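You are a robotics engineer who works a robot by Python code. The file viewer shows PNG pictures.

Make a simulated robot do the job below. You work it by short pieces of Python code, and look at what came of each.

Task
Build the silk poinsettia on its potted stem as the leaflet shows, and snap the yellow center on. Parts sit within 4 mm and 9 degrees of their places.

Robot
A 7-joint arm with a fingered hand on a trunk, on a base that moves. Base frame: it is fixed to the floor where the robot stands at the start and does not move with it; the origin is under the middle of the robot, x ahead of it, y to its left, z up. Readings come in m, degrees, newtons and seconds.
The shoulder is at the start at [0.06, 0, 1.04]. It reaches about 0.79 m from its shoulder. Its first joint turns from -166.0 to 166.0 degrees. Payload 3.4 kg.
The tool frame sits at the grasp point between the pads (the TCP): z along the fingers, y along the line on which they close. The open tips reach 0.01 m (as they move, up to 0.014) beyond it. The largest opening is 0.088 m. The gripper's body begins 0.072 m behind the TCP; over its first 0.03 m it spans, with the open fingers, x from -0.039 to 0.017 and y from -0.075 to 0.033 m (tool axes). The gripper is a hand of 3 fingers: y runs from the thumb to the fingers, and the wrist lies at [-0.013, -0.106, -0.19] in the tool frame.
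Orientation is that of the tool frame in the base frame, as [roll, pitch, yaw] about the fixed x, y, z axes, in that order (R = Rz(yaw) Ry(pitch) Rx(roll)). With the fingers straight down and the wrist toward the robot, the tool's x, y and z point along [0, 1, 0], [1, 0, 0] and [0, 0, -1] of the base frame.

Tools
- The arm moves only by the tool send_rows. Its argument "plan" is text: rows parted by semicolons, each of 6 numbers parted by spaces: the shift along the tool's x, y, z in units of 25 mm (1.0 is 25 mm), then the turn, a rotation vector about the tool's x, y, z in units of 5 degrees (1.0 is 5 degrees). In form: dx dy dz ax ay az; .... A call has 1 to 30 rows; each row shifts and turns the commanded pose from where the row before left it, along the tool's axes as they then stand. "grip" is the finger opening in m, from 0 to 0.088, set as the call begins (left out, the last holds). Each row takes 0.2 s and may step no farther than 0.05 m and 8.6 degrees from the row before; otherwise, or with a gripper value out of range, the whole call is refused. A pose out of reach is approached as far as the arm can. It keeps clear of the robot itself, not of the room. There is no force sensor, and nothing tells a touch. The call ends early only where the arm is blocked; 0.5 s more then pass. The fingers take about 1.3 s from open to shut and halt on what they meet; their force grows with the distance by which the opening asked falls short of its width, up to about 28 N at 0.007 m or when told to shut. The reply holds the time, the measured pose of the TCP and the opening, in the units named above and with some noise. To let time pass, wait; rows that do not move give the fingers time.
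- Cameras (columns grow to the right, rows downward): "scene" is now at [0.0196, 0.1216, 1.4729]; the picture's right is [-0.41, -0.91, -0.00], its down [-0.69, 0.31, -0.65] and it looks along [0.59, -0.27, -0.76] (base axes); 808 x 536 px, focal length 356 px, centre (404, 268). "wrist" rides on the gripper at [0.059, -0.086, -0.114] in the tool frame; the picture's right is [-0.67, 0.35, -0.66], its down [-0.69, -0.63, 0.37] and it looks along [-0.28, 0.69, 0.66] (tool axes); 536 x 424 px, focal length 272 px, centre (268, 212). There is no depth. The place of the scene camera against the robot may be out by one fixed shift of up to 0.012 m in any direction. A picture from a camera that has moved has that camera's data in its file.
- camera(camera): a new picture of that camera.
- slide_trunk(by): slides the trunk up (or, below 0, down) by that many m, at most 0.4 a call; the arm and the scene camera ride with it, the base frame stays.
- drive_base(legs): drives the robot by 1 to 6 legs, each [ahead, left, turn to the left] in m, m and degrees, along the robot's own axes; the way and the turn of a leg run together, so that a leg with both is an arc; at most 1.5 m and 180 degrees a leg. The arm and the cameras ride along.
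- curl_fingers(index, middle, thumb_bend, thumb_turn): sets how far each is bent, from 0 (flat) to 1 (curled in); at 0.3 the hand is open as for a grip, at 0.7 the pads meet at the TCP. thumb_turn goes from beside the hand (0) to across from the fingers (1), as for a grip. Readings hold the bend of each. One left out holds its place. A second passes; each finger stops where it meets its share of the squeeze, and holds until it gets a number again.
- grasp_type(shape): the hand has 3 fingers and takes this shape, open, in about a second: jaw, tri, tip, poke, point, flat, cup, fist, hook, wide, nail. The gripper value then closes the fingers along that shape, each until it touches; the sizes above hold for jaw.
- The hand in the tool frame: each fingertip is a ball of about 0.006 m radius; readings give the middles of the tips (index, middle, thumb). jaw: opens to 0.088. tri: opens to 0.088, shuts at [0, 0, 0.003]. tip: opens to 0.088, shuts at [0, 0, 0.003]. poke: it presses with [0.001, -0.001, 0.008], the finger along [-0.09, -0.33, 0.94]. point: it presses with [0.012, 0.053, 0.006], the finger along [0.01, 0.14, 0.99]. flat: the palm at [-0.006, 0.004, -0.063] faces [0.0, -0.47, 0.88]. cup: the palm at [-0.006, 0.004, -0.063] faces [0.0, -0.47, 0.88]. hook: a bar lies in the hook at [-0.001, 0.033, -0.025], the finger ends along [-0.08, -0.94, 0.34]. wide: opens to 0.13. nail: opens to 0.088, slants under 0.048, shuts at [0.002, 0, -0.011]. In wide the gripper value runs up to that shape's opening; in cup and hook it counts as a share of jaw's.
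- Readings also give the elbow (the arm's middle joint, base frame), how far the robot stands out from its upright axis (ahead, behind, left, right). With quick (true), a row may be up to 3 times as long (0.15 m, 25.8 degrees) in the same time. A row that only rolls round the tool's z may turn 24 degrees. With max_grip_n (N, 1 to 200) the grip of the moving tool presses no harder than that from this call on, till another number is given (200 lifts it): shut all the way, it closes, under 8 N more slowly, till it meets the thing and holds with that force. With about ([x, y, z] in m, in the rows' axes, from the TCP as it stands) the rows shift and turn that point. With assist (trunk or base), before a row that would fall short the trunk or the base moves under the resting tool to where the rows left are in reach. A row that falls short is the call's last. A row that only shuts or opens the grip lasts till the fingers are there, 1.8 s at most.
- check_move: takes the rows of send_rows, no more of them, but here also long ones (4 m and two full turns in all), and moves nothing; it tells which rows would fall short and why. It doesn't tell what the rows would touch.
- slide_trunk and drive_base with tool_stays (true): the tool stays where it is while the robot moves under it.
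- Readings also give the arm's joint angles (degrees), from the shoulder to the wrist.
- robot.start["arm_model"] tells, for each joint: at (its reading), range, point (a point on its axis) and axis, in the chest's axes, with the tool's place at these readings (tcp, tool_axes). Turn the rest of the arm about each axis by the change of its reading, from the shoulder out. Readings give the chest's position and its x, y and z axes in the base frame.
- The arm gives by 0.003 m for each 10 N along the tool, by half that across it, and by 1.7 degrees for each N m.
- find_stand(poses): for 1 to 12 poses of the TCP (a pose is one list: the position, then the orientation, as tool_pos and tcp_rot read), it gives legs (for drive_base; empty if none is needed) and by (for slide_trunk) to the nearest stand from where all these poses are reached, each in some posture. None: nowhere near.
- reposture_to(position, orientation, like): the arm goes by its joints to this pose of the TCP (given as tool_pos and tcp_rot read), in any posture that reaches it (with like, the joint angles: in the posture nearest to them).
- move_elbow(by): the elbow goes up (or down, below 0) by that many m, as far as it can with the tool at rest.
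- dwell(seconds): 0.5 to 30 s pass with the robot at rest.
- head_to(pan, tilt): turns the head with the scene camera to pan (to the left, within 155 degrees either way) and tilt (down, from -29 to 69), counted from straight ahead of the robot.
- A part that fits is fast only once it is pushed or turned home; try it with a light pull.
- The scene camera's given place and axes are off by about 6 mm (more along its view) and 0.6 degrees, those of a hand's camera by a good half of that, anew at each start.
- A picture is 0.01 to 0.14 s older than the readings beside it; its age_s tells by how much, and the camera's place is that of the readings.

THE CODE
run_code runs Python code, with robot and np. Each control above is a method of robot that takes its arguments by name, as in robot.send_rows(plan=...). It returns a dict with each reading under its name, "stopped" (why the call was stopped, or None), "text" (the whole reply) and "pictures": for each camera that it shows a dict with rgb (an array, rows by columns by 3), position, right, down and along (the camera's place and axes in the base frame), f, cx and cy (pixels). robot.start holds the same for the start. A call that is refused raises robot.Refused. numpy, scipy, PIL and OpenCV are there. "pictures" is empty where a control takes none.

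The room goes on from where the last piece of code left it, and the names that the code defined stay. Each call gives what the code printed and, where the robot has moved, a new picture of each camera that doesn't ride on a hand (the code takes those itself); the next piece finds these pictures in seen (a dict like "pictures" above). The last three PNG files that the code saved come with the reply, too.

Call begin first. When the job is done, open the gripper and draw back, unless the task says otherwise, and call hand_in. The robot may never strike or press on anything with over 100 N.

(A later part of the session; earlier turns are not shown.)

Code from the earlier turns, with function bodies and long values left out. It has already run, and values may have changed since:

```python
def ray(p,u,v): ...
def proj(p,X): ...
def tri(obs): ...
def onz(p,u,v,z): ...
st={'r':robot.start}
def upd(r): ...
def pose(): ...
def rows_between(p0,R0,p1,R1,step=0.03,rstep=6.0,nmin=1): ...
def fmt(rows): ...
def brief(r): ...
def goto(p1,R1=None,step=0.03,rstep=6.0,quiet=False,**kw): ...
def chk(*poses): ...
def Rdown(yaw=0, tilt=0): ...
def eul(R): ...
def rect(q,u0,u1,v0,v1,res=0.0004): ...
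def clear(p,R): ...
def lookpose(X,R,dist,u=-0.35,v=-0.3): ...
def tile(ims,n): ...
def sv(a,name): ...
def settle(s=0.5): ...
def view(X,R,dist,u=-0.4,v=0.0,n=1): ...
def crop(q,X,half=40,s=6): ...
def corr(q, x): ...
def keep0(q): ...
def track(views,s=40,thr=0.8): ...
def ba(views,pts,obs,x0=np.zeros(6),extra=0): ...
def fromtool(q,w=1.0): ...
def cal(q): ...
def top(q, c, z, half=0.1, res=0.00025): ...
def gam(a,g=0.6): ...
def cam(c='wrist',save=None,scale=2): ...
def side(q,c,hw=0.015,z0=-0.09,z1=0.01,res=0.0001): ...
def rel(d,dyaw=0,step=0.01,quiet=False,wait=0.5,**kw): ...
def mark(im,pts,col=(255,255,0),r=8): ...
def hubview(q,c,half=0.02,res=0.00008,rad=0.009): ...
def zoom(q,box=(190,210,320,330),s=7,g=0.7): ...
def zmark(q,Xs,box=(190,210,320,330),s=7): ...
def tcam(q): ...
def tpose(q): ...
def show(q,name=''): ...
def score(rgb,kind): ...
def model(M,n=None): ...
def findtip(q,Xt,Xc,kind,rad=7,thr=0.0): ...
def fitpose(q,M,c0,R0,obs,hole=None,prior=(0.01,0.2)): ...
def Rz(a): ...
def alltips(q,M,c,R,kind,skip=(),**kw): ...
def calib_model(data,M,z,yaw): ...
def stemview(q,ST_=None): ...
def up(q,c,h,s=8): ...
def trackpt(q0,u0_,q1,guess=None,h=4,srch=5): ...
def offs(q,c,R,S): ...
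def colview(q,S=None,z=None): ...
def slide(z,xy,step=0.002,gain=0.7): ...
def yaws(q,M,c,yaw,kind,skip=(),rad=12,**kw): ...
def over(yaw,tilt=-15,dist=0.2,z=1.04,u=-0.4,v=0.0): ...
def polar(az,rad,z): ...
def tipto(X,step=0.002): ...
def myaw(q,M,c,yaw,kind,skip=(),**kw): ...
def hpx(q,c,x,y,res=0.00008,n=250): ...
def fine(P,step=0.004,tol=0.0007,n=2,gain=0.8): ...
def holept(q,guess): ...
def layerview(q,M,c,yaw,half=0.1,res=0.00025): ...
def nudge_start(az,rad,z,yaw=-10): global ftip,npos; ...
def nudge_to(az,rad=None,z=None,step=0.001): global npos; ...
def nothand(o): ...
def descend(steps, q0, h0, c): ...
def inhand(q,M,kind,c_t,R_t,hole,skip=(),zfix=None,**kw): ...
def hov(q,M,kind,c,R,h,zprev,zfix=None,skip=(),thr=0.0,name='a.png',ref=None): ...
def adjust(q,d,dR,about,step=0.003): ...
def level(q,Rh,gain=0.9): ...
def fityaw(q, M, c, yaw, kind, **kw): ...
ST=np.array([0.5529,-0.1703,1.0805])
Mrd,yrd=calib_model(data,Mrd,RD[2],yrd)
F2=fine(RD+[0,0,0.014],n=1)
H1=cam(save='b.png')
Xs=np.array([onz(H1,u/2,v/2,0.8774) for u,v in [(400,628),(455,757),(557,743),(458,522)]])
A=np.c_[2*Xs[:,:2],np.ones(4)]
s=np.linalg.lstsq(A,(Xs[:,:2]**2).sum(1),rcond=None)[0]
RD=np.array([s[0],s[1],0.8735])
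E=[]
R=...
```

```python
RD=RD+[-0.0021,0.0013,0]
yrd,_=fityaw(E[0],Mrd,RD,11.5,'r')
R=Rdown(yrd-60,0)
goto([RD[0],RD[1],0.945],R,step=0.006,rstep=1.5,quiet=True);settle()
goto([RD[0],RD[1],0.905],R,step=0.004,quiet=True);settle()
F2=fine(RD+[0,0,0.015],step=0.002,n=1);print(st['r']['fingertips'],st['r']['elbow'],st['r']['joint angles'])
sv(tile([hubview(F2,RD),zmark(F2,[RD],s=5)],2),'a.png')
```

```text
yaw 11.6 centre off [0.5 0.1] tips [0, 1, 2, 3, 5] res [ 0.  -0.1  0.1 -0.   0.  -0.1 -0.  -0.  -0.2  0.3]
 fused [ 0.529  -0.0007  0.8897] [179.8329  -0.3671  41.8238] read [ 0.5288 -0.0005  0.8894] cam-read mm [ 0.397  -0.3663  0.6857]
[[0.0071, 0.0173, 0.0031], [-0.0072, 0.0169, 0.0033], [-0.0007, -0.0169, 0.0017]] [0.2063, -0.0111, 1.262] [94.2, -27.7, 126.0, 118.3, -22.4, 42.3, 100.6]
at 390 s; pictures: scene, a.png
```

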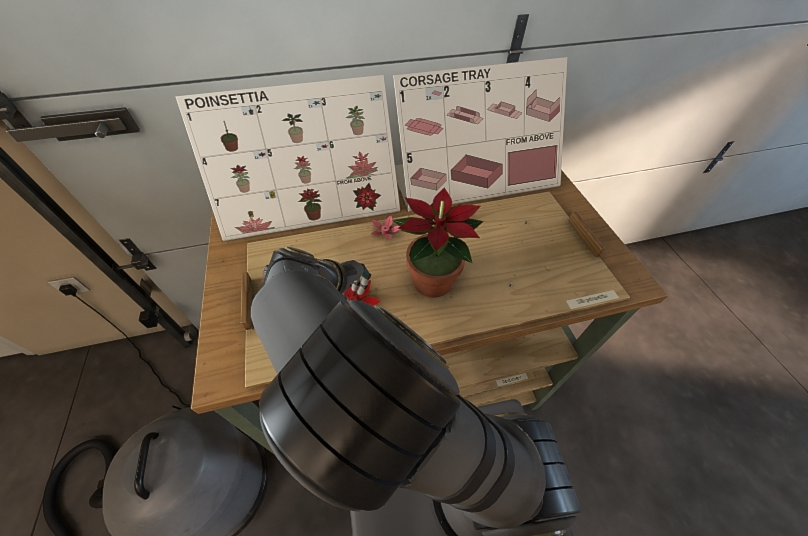

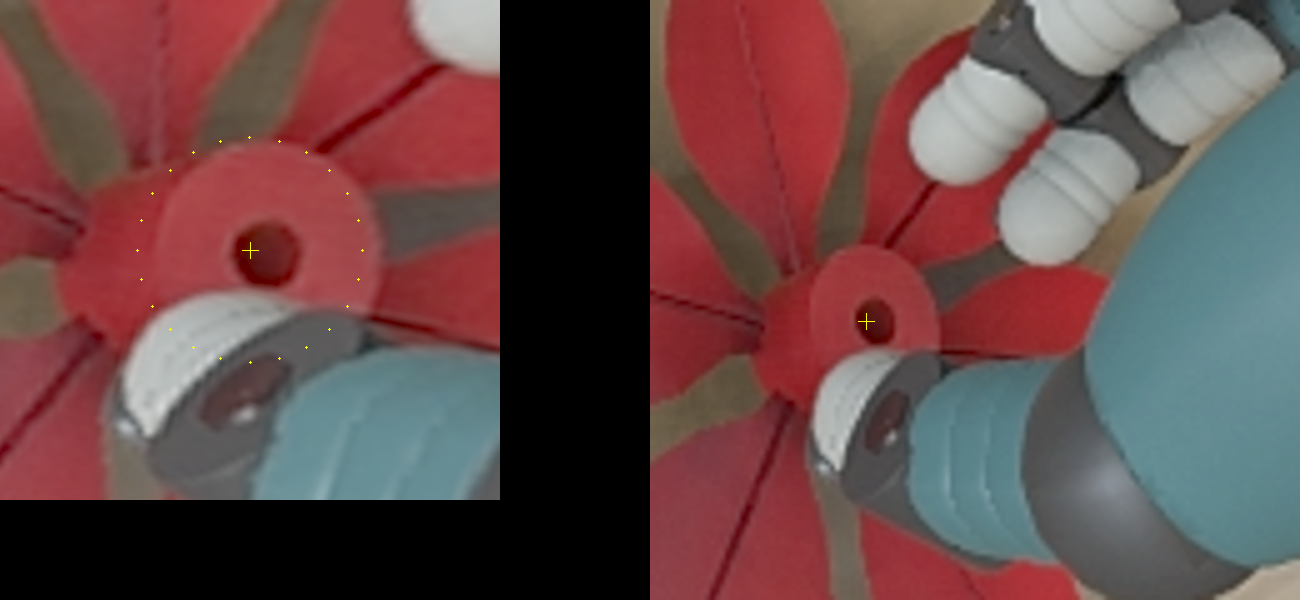

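```python
h=hpx(F2,RD,267,255);p,R_=tpose(F2)
c,Rr,o=inhand(F2,Mrd,'r',R_.T@(RD-p),R_.T@Rz(yrd),h)
c=onz(tcam(F2),*h,0.5*(c[2]+p[2]-RD[2]));print(c)
d=R_@np.array([c[0]-0.0001,c[1]-0.0003,c[2]-0.008]);print(d)
rel(d,step=0.0015,quiet=True);F3=cam();show(F3)
h,sc=trackpt(F2,h,F3,proj(tcam(F3),[0,0.0003,0.008]),h=5);c=onz(tcam(F3),*h,0.008);print(c,sc)
c,Rr,o=inhand(F3,Mrd,'r',c,Rr,h,zfix=0.008)
qs,h,c=descend([0.002,0.0015,0.001],F3,h,c)
sv(tile([zoom(q,s=5) for q in qs],3),'a.png')
for q in qs[-1:]: c2,R2,o=inhand(q,Mrd,'r',c,Rr,h)
```

```text
hub top (tool) mm [ 0.1117  0.2819 15.4641] tilt [0.1818 0.6449] bottom [ 0.0705  0.1356 28.4632] tips [0, 1, 2, 3] res [-0.3  0.   0.2  0.1 -0.  -0.  -0.1  0.3  0.1 -0.2]
[-0.0001  0.0005  0.0159]
[ 0.0001 -0.0002 -0.0079]
 fused [ 0.5299 -0.0014  0.8813] [179.8259  -0.4     41.8167] read [ 0.53   -0.0019  0.8807] cam-read mm [-0.1132  0.9967  1.1387]
[0.0003 0.0004 0.008 ] 0.9757249
hub top (tool) mm [0.4124 0.1847 7.7032] tilt [0.4105 0.5302] bottom [ 0.3192  0.0644 20.7023] tips [0, 1, 2, 3] res [-0.3  0.2  0.3  0.3 -0.  -0.7 -0.3 -0.1 -0.1  0.2]
asked 2.0 got 2.2  hub in tool [0.4 0.2 5.5] score 0.98 read z 0.879 [[0.0071, 0.0173, 0.0031], [-0.0072, 0.0169, 0.0033], [-0.0007, -0.0169, 0.0017]]
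asked 1.5 got 1.3  hub in tool [0.8 0.5 4.2] score 0.98 read z 0.877 [[0.0071, 0.0173, 0.0031], [-0.0072, 0.0169, 0.0033], [-0.0007, -0.0169, 0.0017]]
asked 1.0 got -0.4  hub in tool [0.8 0.4 4.5] score 0.98 read z 0.8773 [[0.0069, 0.0161, 0.0038], [-0.0072, 0.0169, 0.0033], [-0.0003, -0.0168, 0.0028]]
hub top (tool) mm [ 1.0699 -0.0298  3.8028] tilt [0.2719 0.4772] bottom [ 1.0082 -0.1381 16.8022] tips [0, 1, 2, 3] res [-0.4 -0.2  0.   0.1  0.1 -0.3 -0.2  0.3  0.1  0. ]
at 397 s; pictures: scene, a.png
```

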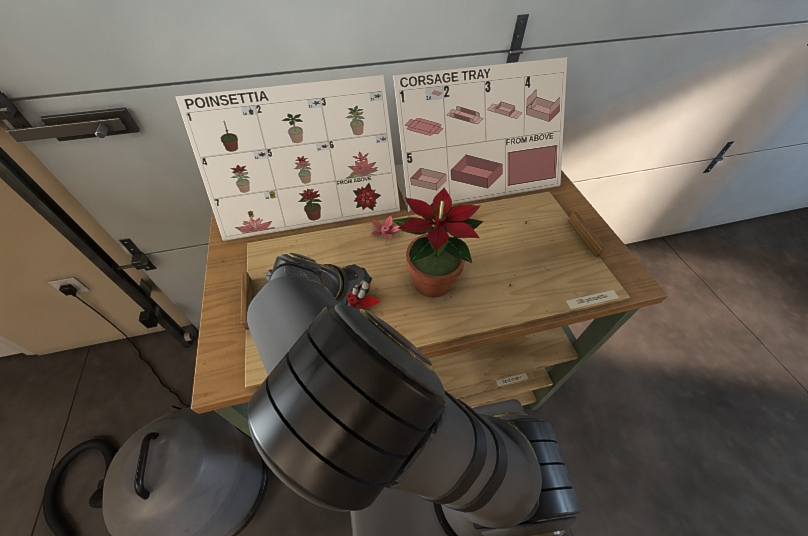

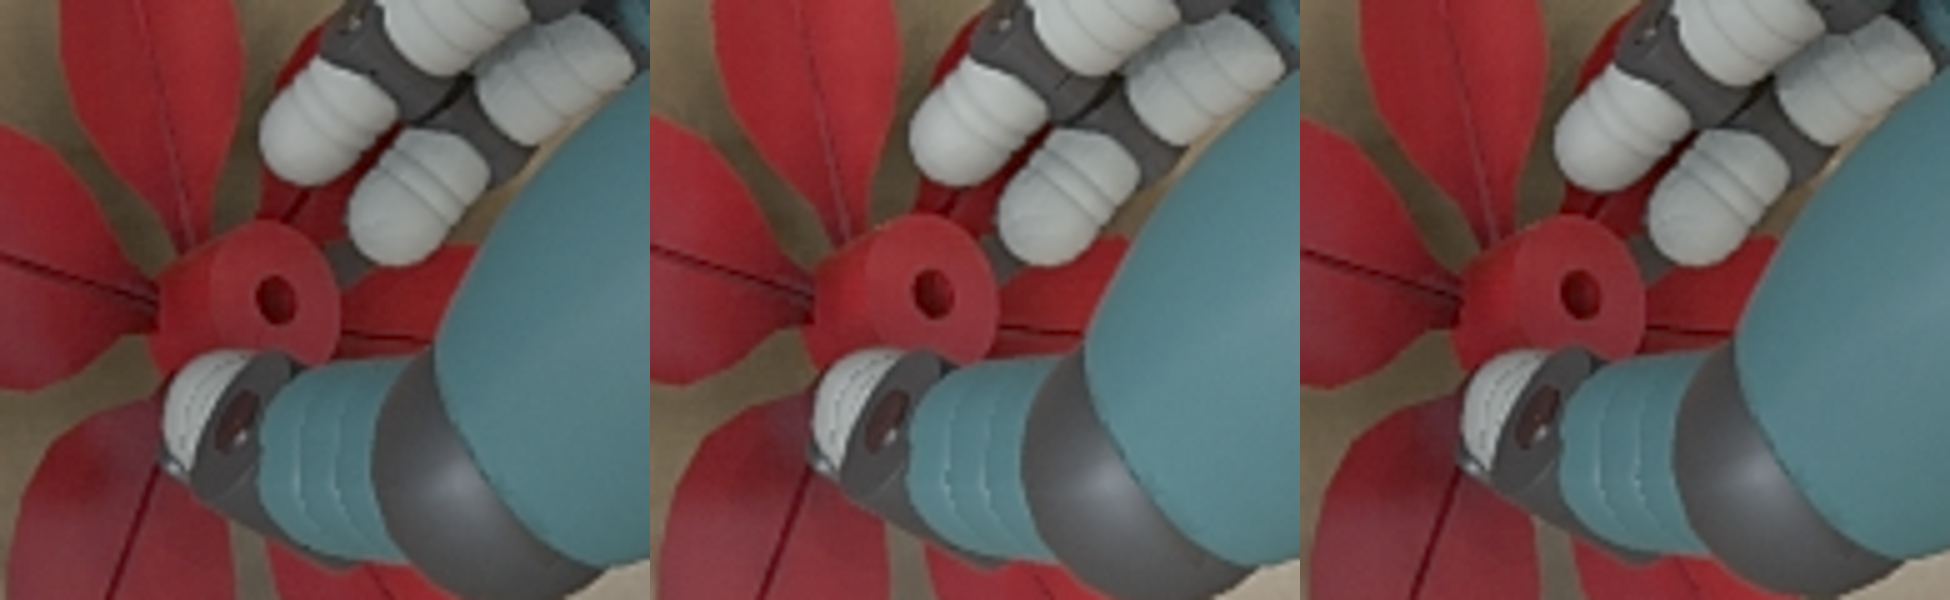

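```python
F3=qs[-1];hF3=h
r=upd(robot.send_rows(plan='0 0 0 0 0 0',grip=0.0,max_grip_n=4));r=settle(1.0);brief(r);print(r['fingertips'],r['bend'])
F4=cam();show(F4)
h4,sc=trackpt(F3,hF3-[0,1],F4,h=4,srch=5);h4=h4+[0,1];c4,R4,o=inhand(F4,Mrd,'r',c2,R2,h4,rad=10)
r=rel([0,0,0.006],step=0.001);F5=cam();print(r['fingertips'])
h5,sc=trackpt(F4,h4-[0,1],F5,h=4,srch=6);h5=h5+[0,1];c5,R5,o=inhand(F5,Mrd,'r',c4,R4,h5,rad=10)
sv(tile([zoom(F3,s=5),zoom(F4,s=5),zoom(F5,s=5)],3),'a.png')
sv(mark(zoom(F5,(40,120,340,424),3),[(np.array(u)-[40,120])*3 for u in list(o.values())+[h5]],r=5),'b.png')
```

```text
t 399.3 pos [0.5274, -0.0009, 0.8766] rot [179.8, -0.5, 41.8] grip 0.0063 J [94.7, -29.8, 126.6, 118.9, -21.2, 40.1, 101.0] stopped None
[[0.0082, 0.0086, 0.0049], [-0.0067, 0.0091, 0.0029], [0.0006, -0.014, 0.0031]] [0.65, 0.67, 0.64, 1.0]
 fused [ 0.5282 -0.0013  0.8772] [179.7678  -0.5251  41.8084] read [ 0.5274 -0.0009  0.8766] cam-read mm [ 1.5997 -0.733   1.109 ]
hub top (tool) mm [ 0.9819 -0.6424  3.0644] tilt [0.3588 0.782 ] bottom [ 0.9005 -0.8198 16.0629] tips [0, 1, 2, 3] res [-0.3  0.1  0.2  0.2  0.  -0.  -0.2  0.5  0.1 -0.2]
t 401.3 pos [0.5283, -0.0009, 0.8826] rot [179.9, -0.4, 41.8] grip 0.0058 J [94.4, -29.1, 126.1, 118.6, -21.3, 40.9, 100.5] stopped None
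[[0.0074, 0.0047, 0.0028], [-0.007, 0.0067, 0.0035], [-0.0004, -0.0113, 0.0021]]
hub top (tool) mm [-1.6168 -0.7588  1.0693] tilt [ 16.2016 -43.6627] bottom [-5.2928  9.1479  8.6419] tips [0, 1, 3] res [ 2.4 -3.8  0.5  0.3  3.2 -0.5 -1.3  0.4]
at 401 s; pictures: scene, a.png, b.png
```

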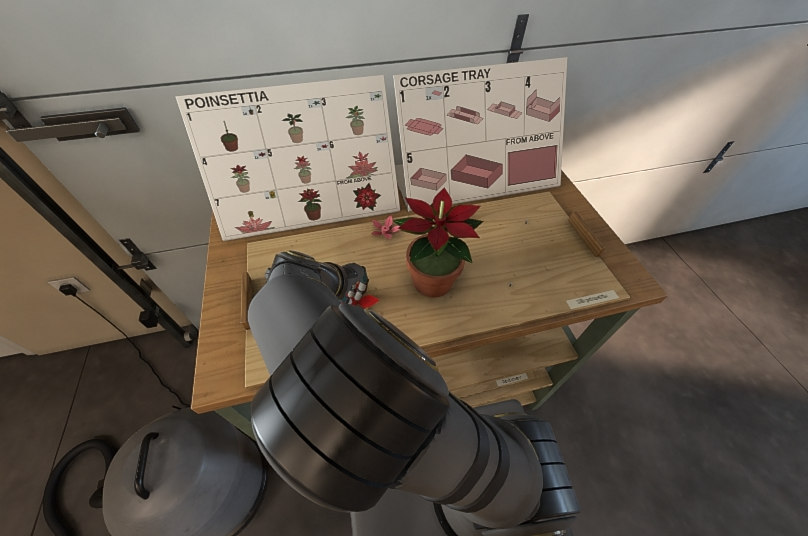

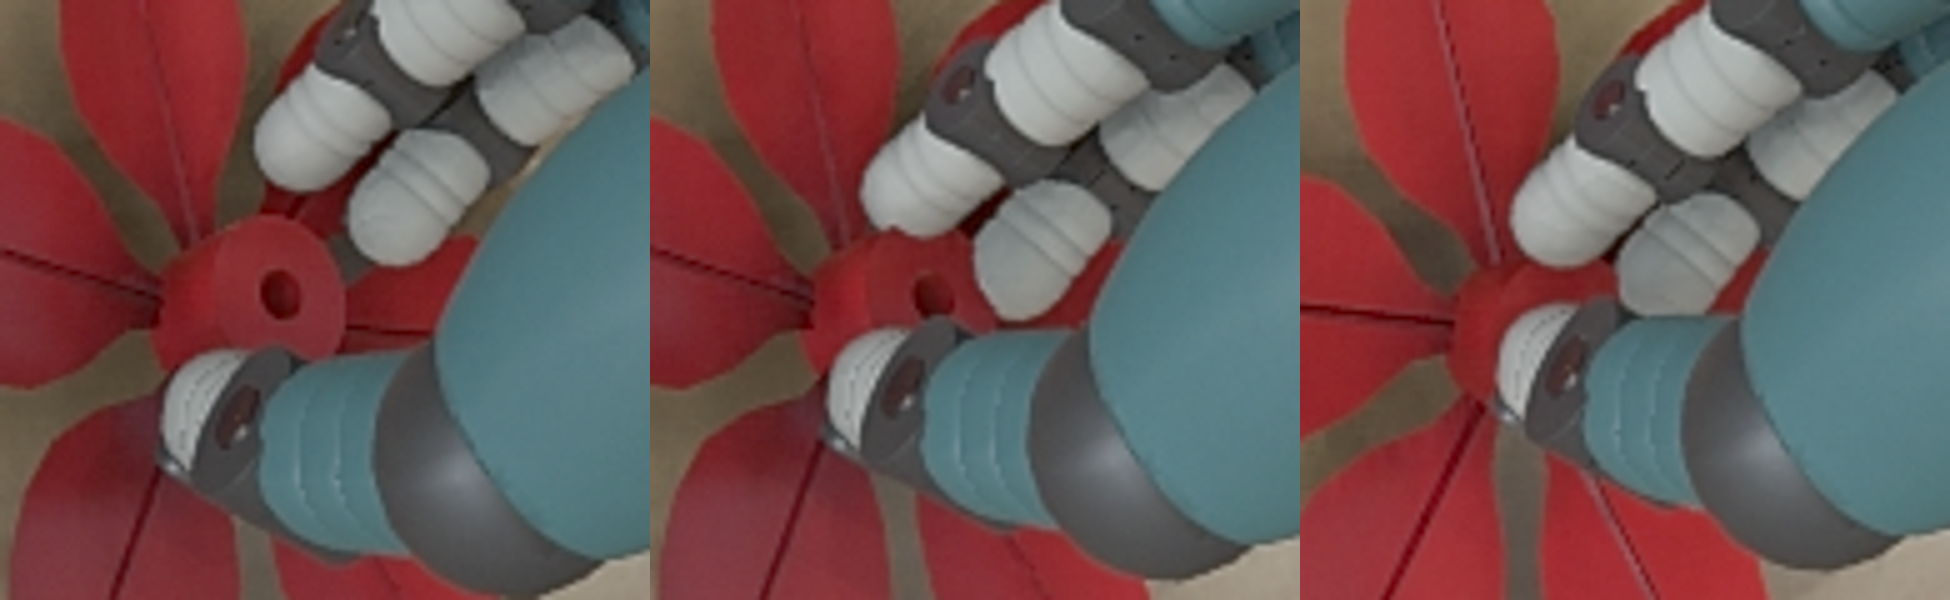

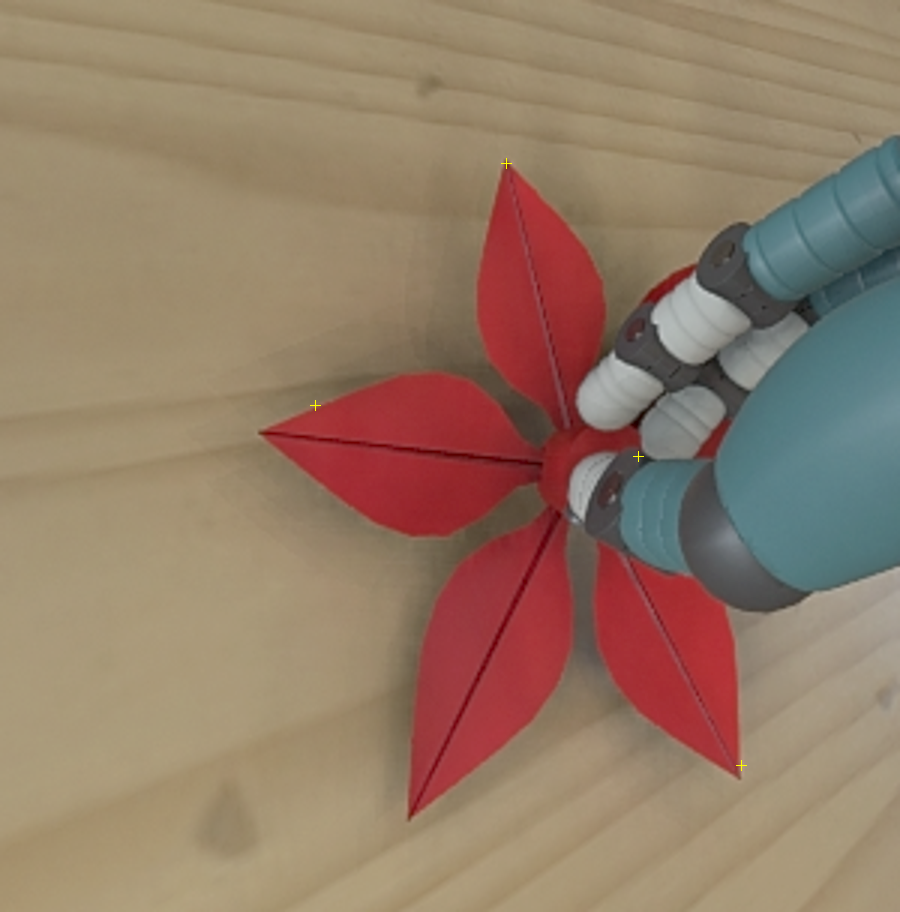

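```python
r=upd(robot.send_rows(plan='0 0 0 0 0 0',grip=0.0,max_grip_n=1));r=settle(0.5);print(r['fingertips'],r['bend']);H2=cam()
b=np.array(r['bend'][:3])
for k in (0.02,0.04,0.07):
    bb=b-k
    r=upd(robot.curl_fingers(index=float(bb[0]),middle=float(bb[1]),thumb_bend=float(bb[2])));print(r['bend'],r['fingertips'])
H3=cam()
rel([0,0,0.012],step=0.002,quiet=True);H4=cam()
sv(tile([zoom(q,(100,150,340,400),2) for q in (H2,H3,H4)],3),'a.png')
```

```text
[[0.0079, 0.0045, 0.0038], [-0.0069, 0.0063, 0.0032], [-0.0005, -0.0109, 0.0034]] [0.69, 0.69, 0.66, 1.0]
[0.68, 0.68, 0.65, 1.0] [[0.0075, 0.007, 0.0037], [-0.0063, 0.0075, 0.0026], [-0.0004, -0.0134, 0.0028]]
[0.67, 0.66, 0.62, 1.0] [[0.0084, 0.0084, 0.0038], [-0.0073, 0.0105, 0.0029], [-0.0004, -0.0169, 0.002]]
[0.65, 0.64, 0.6, 1.0] [[0.008, 0.01, 0.003], [-0.0064, 0.0117, 0.0032], [-0.0005, -0.0185, 0.0021]]
at 408 s; pictures: scene, a.png
```

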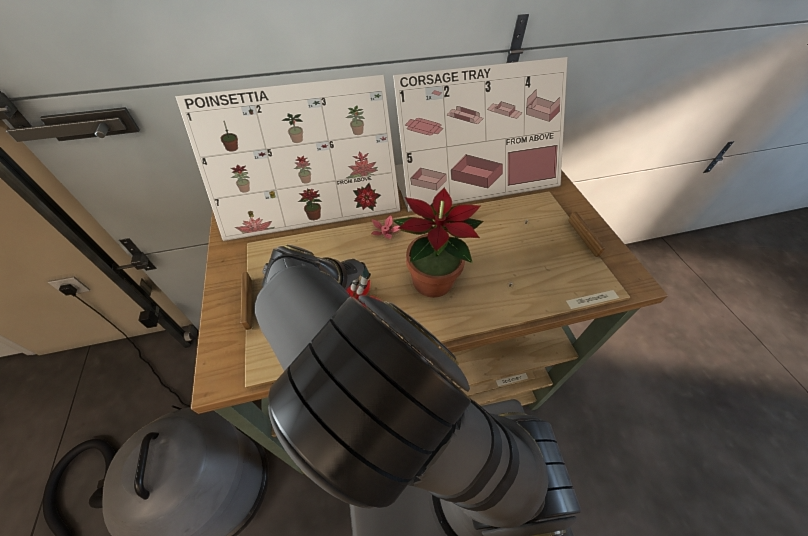

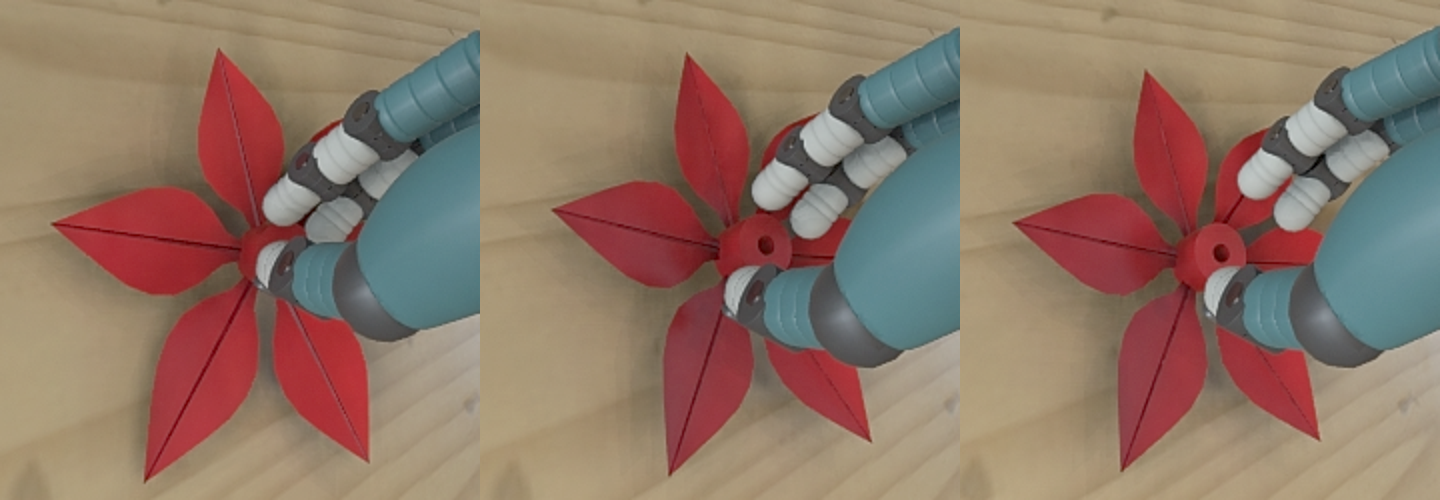

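```python
upd(robot.send_rows(plan='0 0 0 0 0 0',grip=0.0205,max_grip_n=2))
rel([0,0,0.012],step=0.003,quiet=True);q=cam()
yrd,RD=fityaw(q,Mrd,RD,11.5,'r');print(RD)
goto([RD[0],RD[1],0.908],Rdown(yrd-30,0),step=0.004,rstep=1.5,quiet=True);settle()
F2=fine(RD+[0,0,0.016],step=0.002,n=1);print(st['r']['fingertips'],st['r']['elbow'],st['r']['joint angles'])
yrd,RD=fityaw(F2,Mrd,RD,yrd,'r');print(RD)
sv(tile([hubview(F2,RD),zmark(F2,[RD],s=5)],2),'a.png')
```

```text
yaw 14.1 centre off [-1.6 -0.4] tips [0, 1, 2, 3, 5] res [-0.4  0.1 -0.3 -0.2  0.3  0.1  0.   0.3  0.6 -4.4]
[ 0.5282 -0.0004  0.8735]
 fused [ 0.5286 -0.0011  0.8893] [-179.9166    0.2544   74.0439] read [ 0.5279 -0.0017  0.8893] cam-read mm [ 1.4066  1.1006 -0.0935]
[[0.0076, 0.0162, 0.0037], [-0.007, 0.0154, 0.004], [0.0002, -0.0167, 0.0026]] [0.2018, -0.0584, 1.2859] [91.6, -15.9, 121.3, 130.6, -41.7, 21.0, 86.3]
yaw 14.2 centre off [ 1.2 -0.4] tips [0, 1, 2, 3, 4] res [-0.1 -0.1 -0.4 -0.3  0.1 -0.2  0.1  0.3  0.1  0.4]
[ 0.5294 -0.0008  0.8735]
at 418 s; pictures: scene, a.png
```

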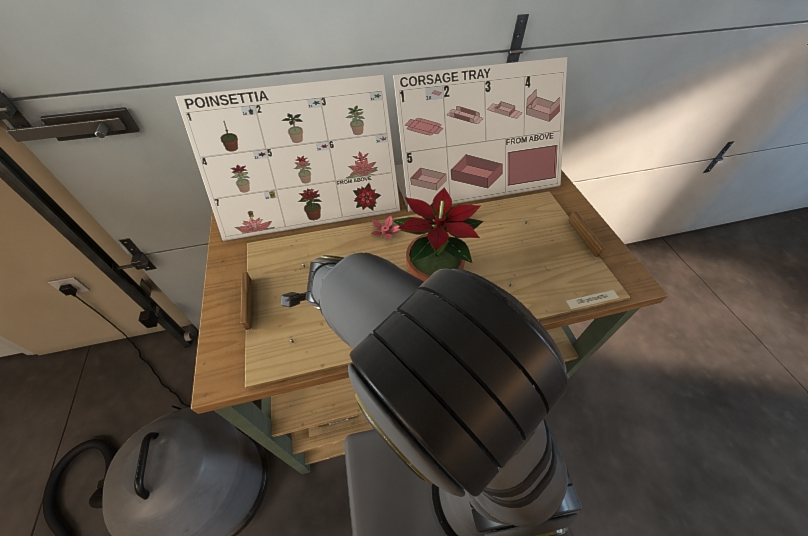

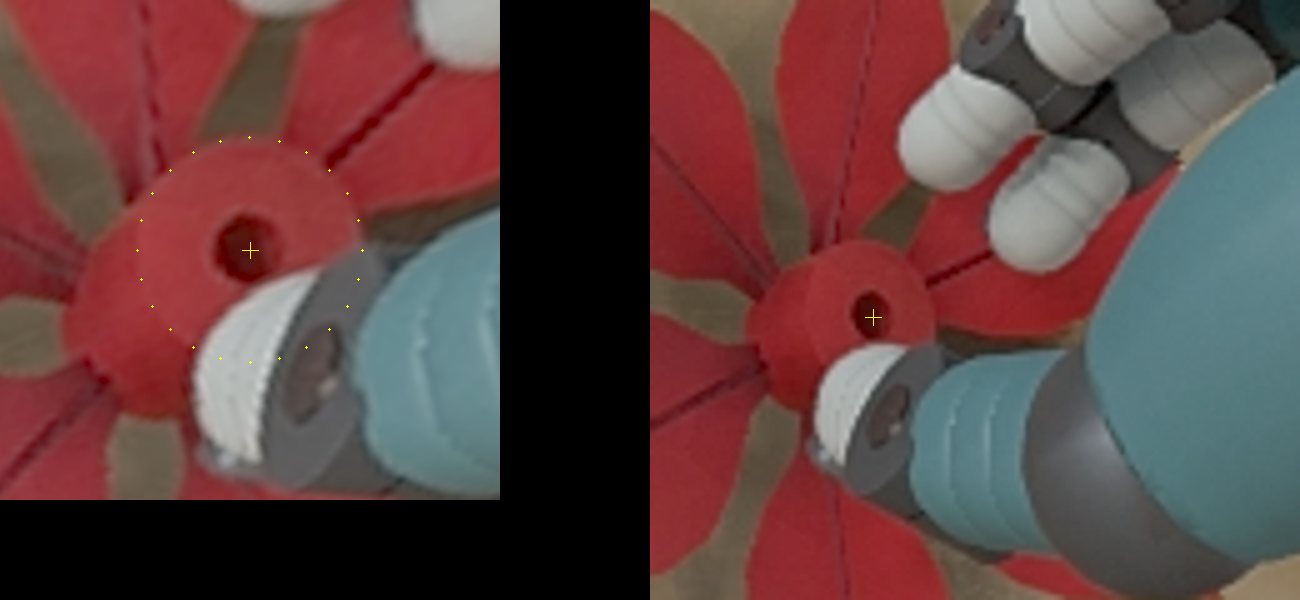

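```python
h=hpx(F2,RD,248,248);p,R_=tpose(F2)
c,Rr,o=inhand(F2,Mrd,'r',R_.T@(RD-p),R_.T@Rz(yrd),h)
c=onz(tcam(F2),*h,0.5*(c[2]+p[2]-RD[2]));print(c)
d=R_@np.array([c[0]-0.0003,c[1]-0.0002,c[2]-0.007]);print(d)
rel(d,step=0.0015,quiet=True);F3=cam();show(F3)
h,sc=trackpt(F2,h,F3,proj(tcam(F3),[0.0003,0.0002,0.007]),h=5);c=onz(tcam(F3),*h,0.007);print(c,sc)
c,Rr,o=inhand(F3,Mrd,'r',c,Rr,h,zfix=0.007)
qs,h,c=descend([0.002,0.001,0.001,0.001],F3,h,c)
sv(tile([zoom(q,s=5) for q in qs[-3:]],3),'a.png')
for q in qs[-1:]: c2,R2,o=inhand(q,Mrd,'r',c,Rr,h)
```

```text
hub top (tool) mm [ 1.0364  0.3633 15.0693] tilt [-0.2962  0.2932] bottom [ 1.1036  0.2968 28.0689] tips [0, 1, 2, 3, 4] res [-0.2 -0.2 -0.2  0.   0.  -0.3 -0.2  0.2 -0.2 -0.3  0.2  0.2]
[0.001  0.0006 0.0154]
[ 0.0005  0.0005 -0.0084]
 fused [ 0.5289 -0.0006  0.8813] [-179.9574    0.2781   73.9816] read [ 0.5292 -0.0008  0.8815] cam-read mm [-0.6403  0.4267 -0.4236]
[ 0.0008 -0.0002  0.007 ] 0.9802798
hub top (tool) mm [ 0.6662 -0.199   6.9585] tilt [-0.1255  0.1949] bottom [ 0.6947 -0.2432 19.9584] tips [0, 1, 2, 3, 4] res [-0.1  0.1 -0.6 -0.1 -0.  -0.3 -0.2 -0.1 -0.4 -0.5  0.5  0.4]
asked 2.0 got 1.5  hub in tool [ 0.5 -0.4  5.5] score 0.99 read z 0.8792 [[0.0076, 0.0162, 0.0037], [-0.007, 0.0154, 0.004], [0.0002, -0.0167, 0.0026]]
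asked 1.0 got 2.1  hub in tool [ 1.1 -0.   3.4] score 0.99 read z 0.8775 [[0.0075, 0.0162, 0.0042], [-0.007, 0.0154, 0.004], [0.0002, -0.0167, 0.0026]]
asked 1.0 got -0.3  hub in tool [1.3 0.1 3.7] score 0.99 read z 0.8775 [[0.0075, 0.0161, 0.0043], [-0.007, 0.0154, 0.004], [0.0002, -0.0167, 0.0026]]
hub top (tool) mm [0.7804 0.4514 4.3252] tilt [1.7245 2.3651] bottom [ 0.3891 -0.0852 17.3082] tips [0, 1, 3, 4] res [-0.3  0.2 -1.2 -2.6 -0.4 -0.9 -0.1 -0.3  0.6  0.9]
at 424 s; pictures: scene, a.png
```

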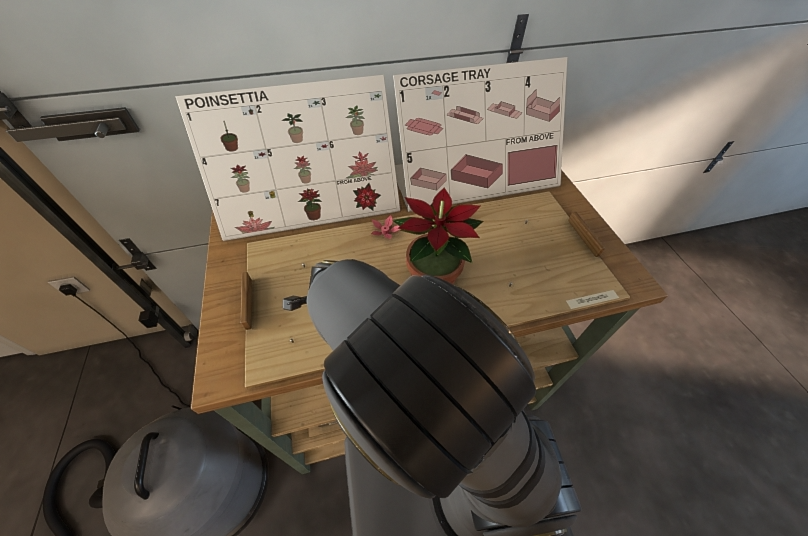

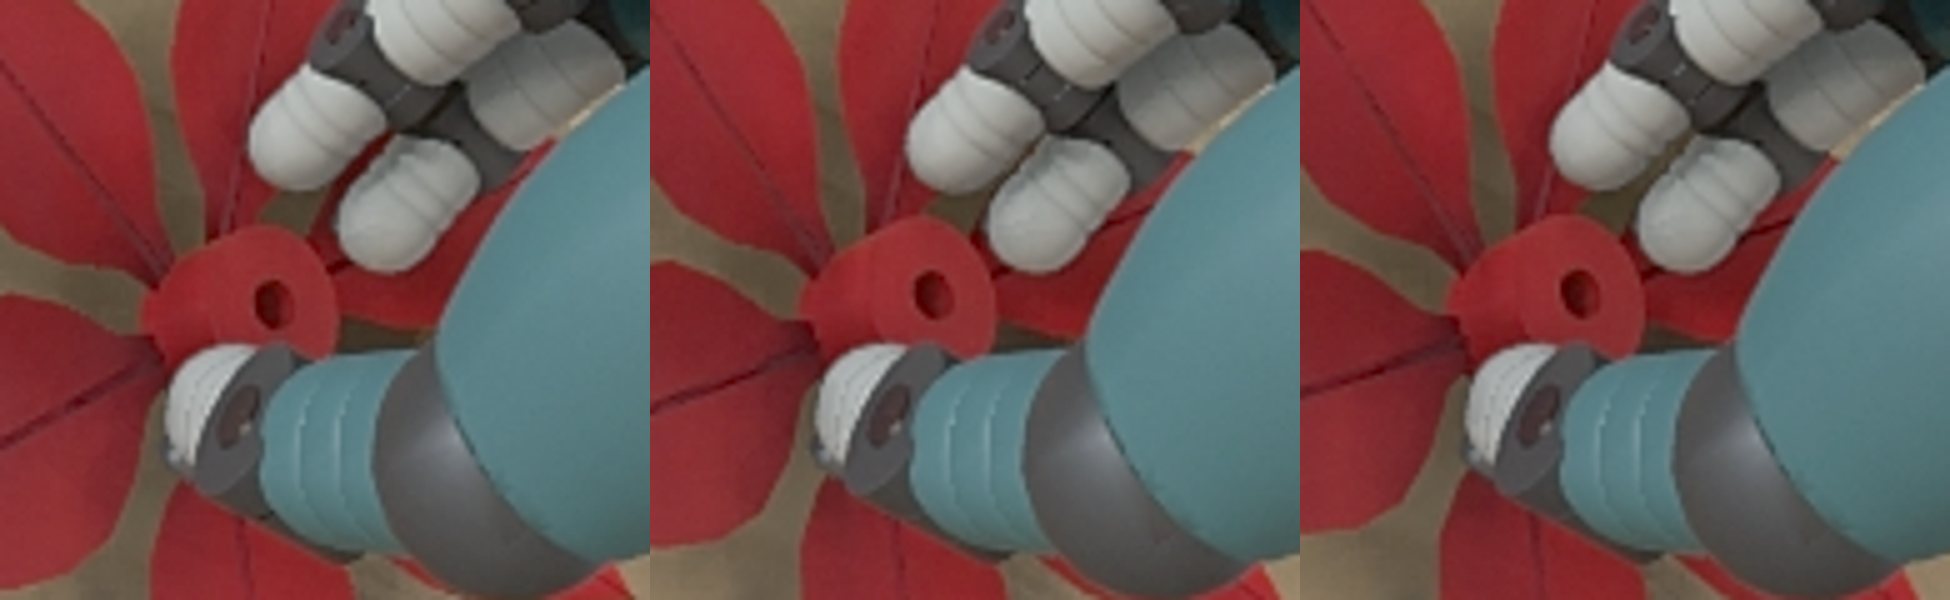

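```python
F3=qs[-1];hF3=h
def refit(q,ref,c,R,M=None,kind='r',**kw):
    h,sc=trackpt(ref[0],ref[1]-[0,1.5],q,h=4,srch=5);h=h+[0,1.5]
    c,R,o=inhand(q,M,kind,c,R,h,rad=12,**kw);c,R,o=inhand(q,M,kind,c,R,h,rad=6,**kw);print('hole',h,round(sc,2),st['r']['fingertips']);return c,R,h,o
c2,R2,h,o=refit(F3,(F3,hF3),c2,R2,Mrd)
r=upd(robot.send_rows(plan='0 0 0 0 0 0',grip=0.0,max_grip_n=1));r=settle(1.5);brief(r)
F4=cam();c4,R4,h4,o=refit(F4,(F3,hF3),c2,R2,Mrd)
rel([0,0,-0.0015],step=0.0005,quiet=True);F5=cam();c5,R5,h5,o=refit(F5,(F4,h4),c4,R4,Mrd)
sv(tile([zoom(F3,s=5),zoom(F4,s=5),zoom(F5,s=5)],3),'a.png')
```

```text
hub top (tool) mm [ 1.2835 -0.0444  3.4822] tilt [0.7961 2.9294] bottom [ 1.1028 -0.7091 16.4639] tips [0, 1, 2, 3, 4] res [-0.2  0.1 -0.4 -0.  -0.1 -0.2 -0.1  0.1 -0.4 -0.3  0.4  0.1]
hub top (tool) mm [ 1.2983 -0.0804  3.4459] tilt [0.7545 2.9807] bottom [ 1.1271 -0.7567 16.4271] tips [0, 1, 2, 3, 4] res [-0.2  0.  -0.4 -0.  -0.1 -0.3 -0.1  0.1 -0.4 -0.3  0.4  0.2]
hole [246.1208 268.5617] 1.0 [[0.0075, 0.0161, 0.0043], [-0.007, 0.0154, 0.004], [0.0002, -0.0167, 0.0026]]
t 426.6 pos [0.5298, -0.0014, 0.8778] rot [-179.9, 0.3, 74.0] grip 0.0104 J [92.9, -19.2, 122.4, 130.7, -40.2, 18.1, 86.6] stopped None
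hub top (tool) mm [1.3945 0.4663 2.9533] tilt [-0.5864 -1.7431] bottom [ 1.5275  0.8618 15.9466] tips [0, 1, 2, 3, 4] res [-0.   0.1 -0.5 -0.2  0.  -0.2 -0.1  0.  -0.2 -0.3  0.3  0.2]
hub top (tool) mm [1.4122 0.4362 2.8988] tilt [-0.6419 -1.7148] bottom [ 1.5579  0.8253 15.8921] tips [0, 1, 2, 3, 4] res [-0.1 -0.  -0.4 -0.1 -0.  -0.3 -0.1  0.1 -0.3 -0.4  0.4  0.2]
hole [246.9958 267.4367] 0.97 [[0.0067, 0.0112, 0.0042], [-0.0076, 0.0105, 0.0029], [0.0004, -0.014, 0.0031]]
hub top (tool) mm [1.359  0.5353 2.2423] tilt [-0.2367 -0.2423] bottom [ 1.4127  0.5903 15.2421] tips [0, 1, 2, 3, 4] res [-0.1  0.1 -0.5 -0.3 -0.  -0.1 -0.2 -0.1 -0.2 -0.2  0.4  0.3]
hub top (tool) mm [1.3821 0.5178 2.2001] tilt [-0.1353 -0.2912] bottom [ 1.4128  0.5839 15.1999] tips [0, 1, 2, 3, 4] res [-0.1  0.2 -0.6 -0.2  0.1 -0.2 -0.2  0.  -0.2 -0.3  0.4  0.2]
hole [247.8708 267.0617] 0.98 [[0.0067, 0.0112, 0.0042], [-0.0076, 0.0105, 0.0029], [0.0004, -0.014, 0.0031]]
at 428 s; pictures: scene, a.png
```

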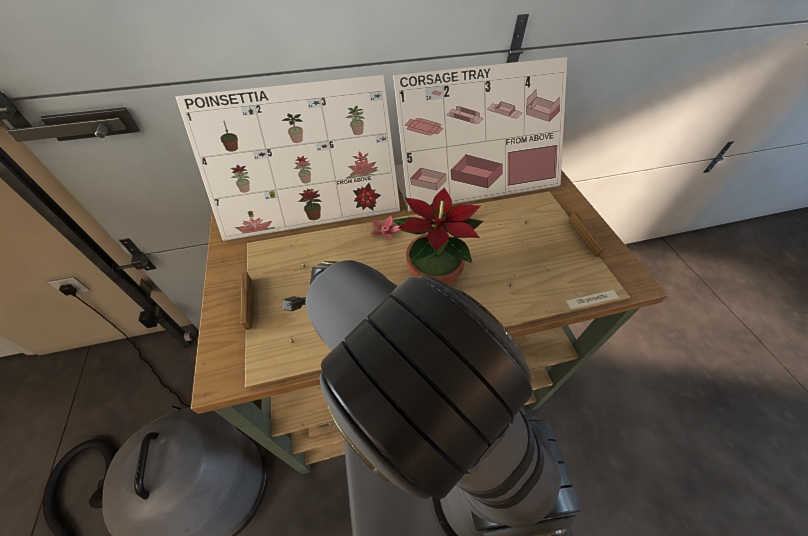

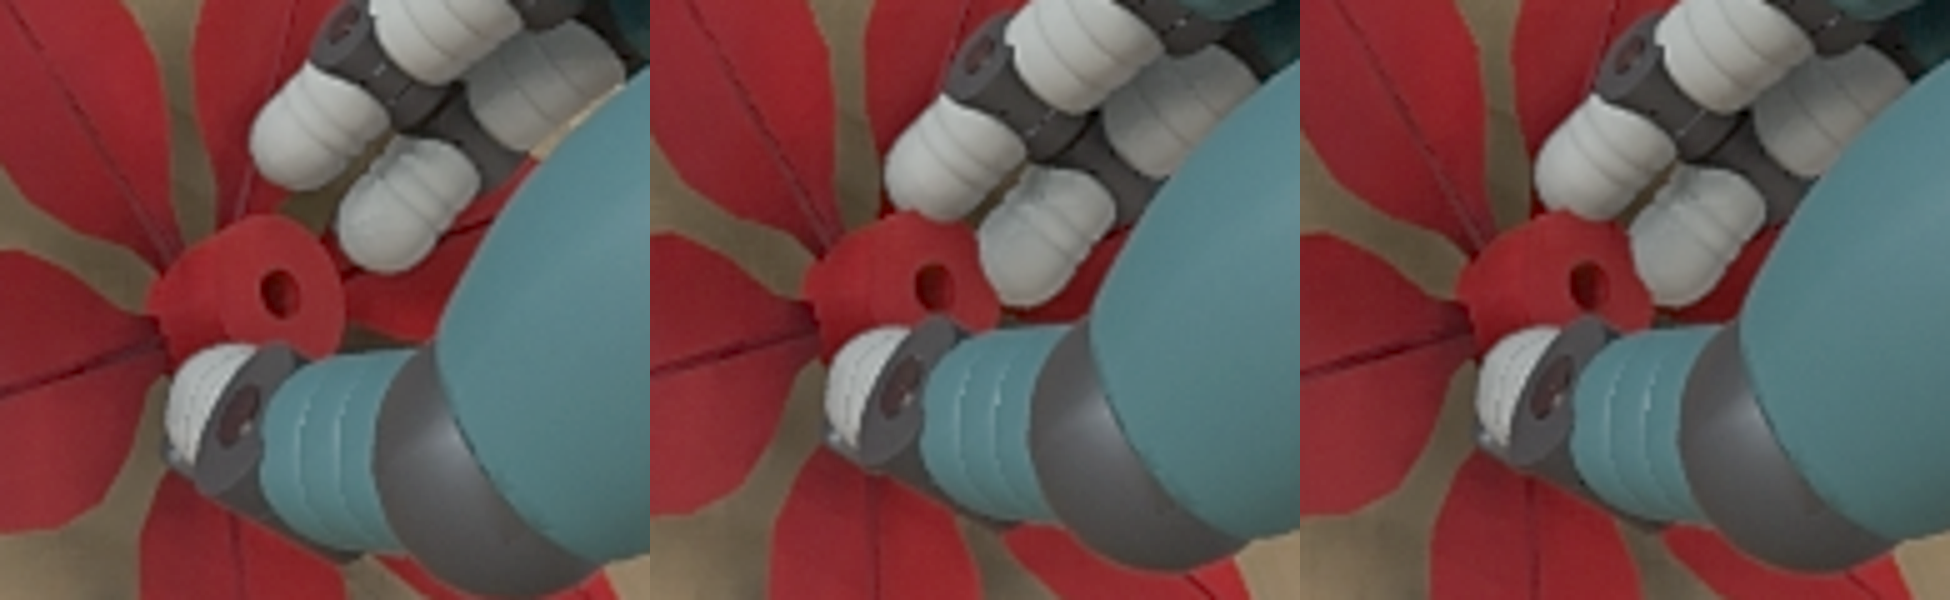

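```python
rel([0,0,-0.001],step=0.0005,quiet=True);F6=cam();c6,R6,h6,o=refit(F6,(F5,h5),c5,R5,Mrd)
r=upd(robot.send_rows(plan='0 0 0 0 0 0',grip=0.0,max_grip_n=2));r=settle(0.7)
rel([0,0,0.006],step=0.001,quiet=True);F7=cam();show(F7);c7,R7,h7,o=refit(F7,(F6,h6),c6,R6,Mrd)
settle(3);F8=cam();c8_,R8_,h8_,o=refit(F8,(F7,h7),c7,R7,Mrd)
sv(tile([zoom(F6,s=5),zoom(F7,s=5),zoom(F8,s=5)],3),'a.png')
```

```text
hub top (tool) mm [1.1287 0.1189 2.1252] tilt [-0.1758 -0.24  ] bottom [ 1.1686  0.1734 15.1251] tips [0, 1, 2, 3, 4] res [-0.2  0.1 -0.3 -0.  -0.  -0.1 -0.2  0.1 -0.3 -0.2  0.4  0.1]
hub top (tool) mm [1.0989 0.1409 2.1532] tilt [-0.2003 -0.2998] bottom [ 1.1444  0.2089 15.153 ] tips [0, 1, 2, 3, 4] res [-0.2  0.2 -0.5 -0.2 -0.  -0.1 -0.2 -0.  -0.3 -0.2  0.4  0.1]
hole [247.9958 267.9367] 0.98 [[0.0065, 0.0115, 0.0029], [-0.0076, 0.0105, 0.0029], [0.0005, -0.015, 0.0032]]
 fused [ 0.5284 -0.0005  0.8805] [-179.9648    0.2809   74.0306] read [ 0.5286 -0.0015  0.8804] cam-read mm [-0.3667  1.9722  0.2569]
hub top (tool) mm [1.5894 0.7051 2.8558] tilt [2.2053 1.0488] bottom [ 1.089   0.4672 15.844 ] tips [0, 1, 2, 3, 4] res [-0.1 -0.  -0.6 -0.1  0.1 -0.3 -0.3  0.1 -0.3 -0.4  0.4  0.3]
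hub top (tool) mm [1.5603 0.759  2.9145] tilt [2.2382 1.0637] bottom [ 1.0525  0.5176 15.9024] tips [0, 1, 2, 3, 4] res [-0.1  0.  -0.6 -0.1  0.  -0.3 -0.2  0.1 -0.3 -0.4  0.5  0.2]
hole [246.9958 266.8117] 0.99 [[0.0066, 0.0101, 0.0043], [-0.0076, 0.0105, 0.0029], [0.0006, -0.014, 0.0034]]
hub top (tool) mm [1.587  0.7194 2.8584] tilt [2.2101 1.0036] bottom [ 1.0855  0.4917 15.8468] tips [0, 1, 2, 3, 4] res [-0.1  0.1 -0.6 -0.2  0.1 -0.2 -0.3  0.1 -0.3 -0.4  0.5  0.2]
hub top (tool) mm [1.5622 0.7609 2.9235] tilt [2.2175 1.0556] bottom [ 1.059   0.5214 15.9115] tips [0, 1, 2, 3, 4] res [-0.1  0.1 -0.6 -0.1  0.  -0.3 -0.3  0.1 -0.3 -0.5  0.4  0.2]
hole [246.9958 266.8117] 1.0 [[0.0066, 0.0101, 0.0043], [-0.0076, 0.0105, 0.0029], [0.0006, -0.014, 0.0034]]
at 436 s; pictures: scene, a.png
```

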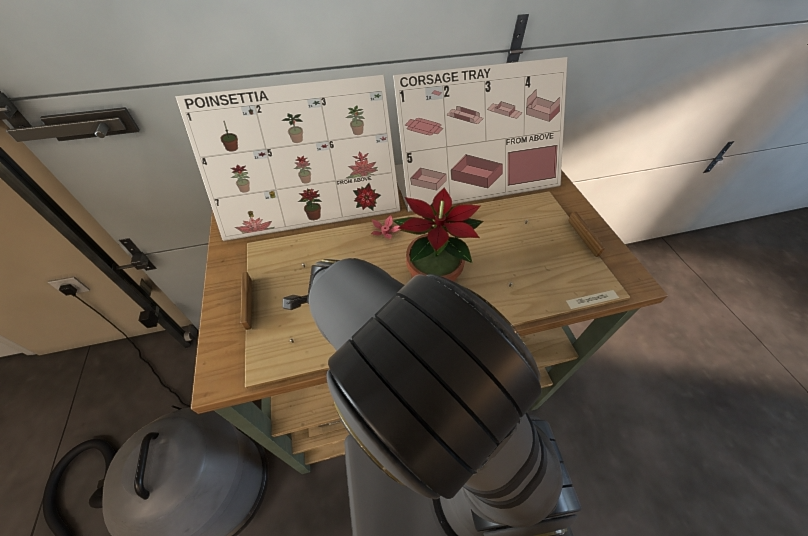

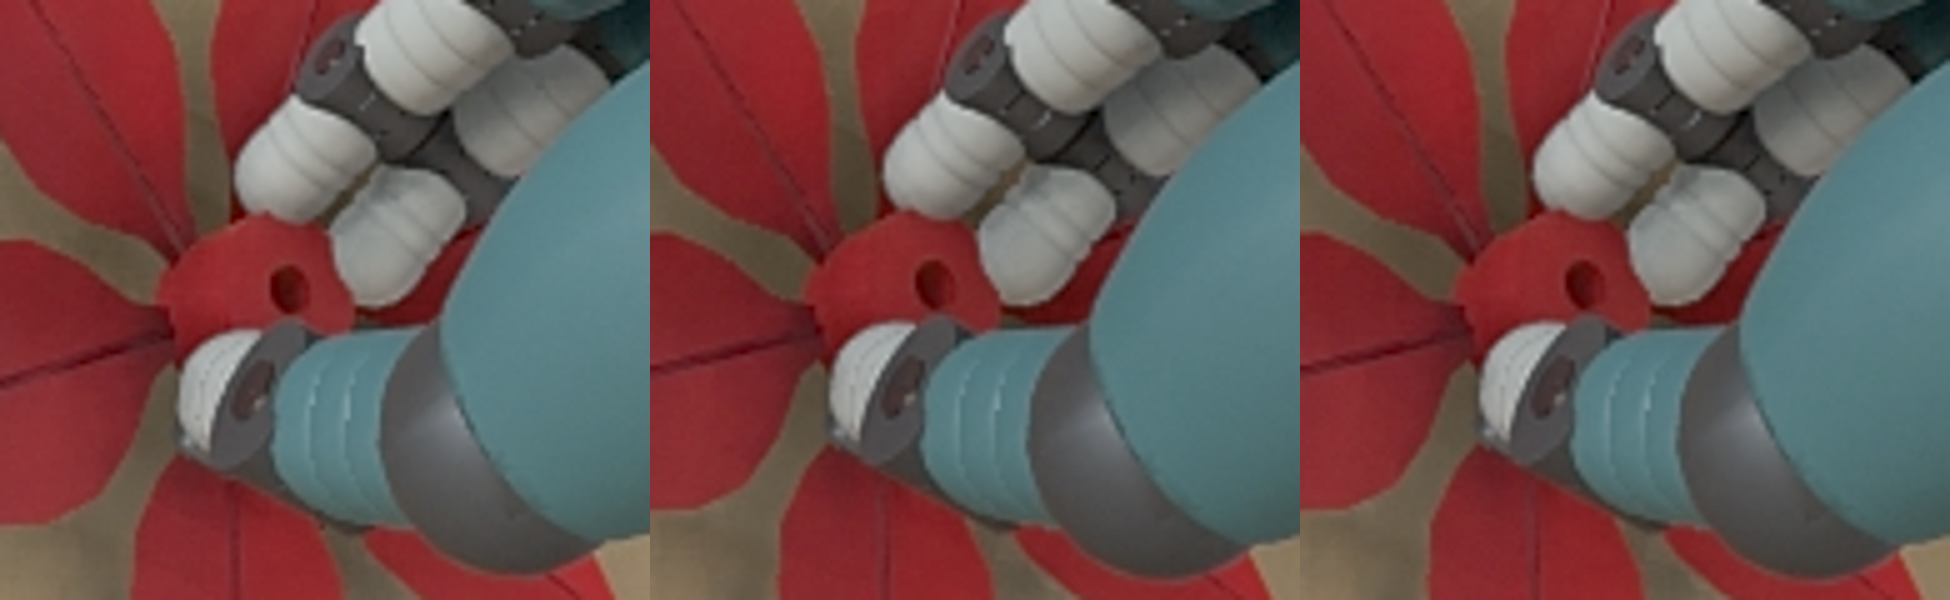

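```python
rel([0,0,0.02],step=0.003,quiet=True);F9=cam();c,R_,h,o=refit(F9,(F8,h8_),c8_,R8_,Mrd)
if abs(c[2]-c8_[2])<0.001:
    goto([0.53,0.01,1.0],step=0.007,quiet=True,);goto([0.535,-0.02,1.135],step=0.007);settle()
    F9=cam(save='b.png');cF,RF,hF,o=refit(F9,(F8,h8_),c,R_,Mrd);print(np.array(eul(tpose(F9)[1]@RF)))
    chk(([ST[0],ST[1],1.13],Rdown(-14)),([ST[0],ST[1],1.06],Rdown(-14)))
```

```text
hub top (tool) mm [1.5958 0.7616 2.8467] tilt [2.3763 0.8823] bottom [ 1.0566  0.5614 15.834 ] tips [0, 1, 2, 3, 4] res [-0.2  0.1 -0.6 -0.2 -0.1 -0.3 -0.2 -0.  -0.3 -0.5  0.6  0.4]
hub top (tool) mm [1.605 0.755 2.847] tilt [2.3251 0.9292] bottom [ 1.0775  0.5442 15.8346] tips [0, 1, 2, 3, 4] res [-0.2 -0.  -0.6 -0.2 -0.  -0.3 -0.2 -0.  -0.3 -0.5  0.5  0.4]
hole [246.9958 266.6867] 0.99 [[0.0066, 0.0101, 0.0043], [-0.0076, 0.0105, 0.0029], [0.0, -0.0136, 0.0021]]
t 446.0 pos [0.5342, -0.0224, 1.1348] rot [-179.9, 0.3, 74.0] grip 0.0 J [85.9, 20.0, 128.3, 102.8, -48.7, 72.7, 65.2] stopped None
hub top (tool) mm [-3.4298  4.5949 11.244 ] tilt [4.5852 6.465 ] bottom [-4.4701  3.1281 24.1191] tips [3] res [ 0.  0.  0. -0.]
hub top (tool) mm [-3.4355  4.599  11.2532] tilt [4.5759 6.3855] bottom [-4.4737  3.1501 24.1305] tips [3] res [ 0.  0. -0. -0.]
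hole [246.9958 270.6867] 0.45 [[0.0084, 0.0021, 0.0041], [-0.0078, 0.0025, 0.0036], [0.0001, -0.0059, 0.0033]]
[-3.2071  7.4657 -2.3932]
every row is in reach
fingertips at the last pose, as now bent (base frame): [[0.558, -0.161, 1.056], [0.554, -0.176, 1.057], [0.549, -0.167, 1.057]]
at 447 s; pictures: scene, b.png
```

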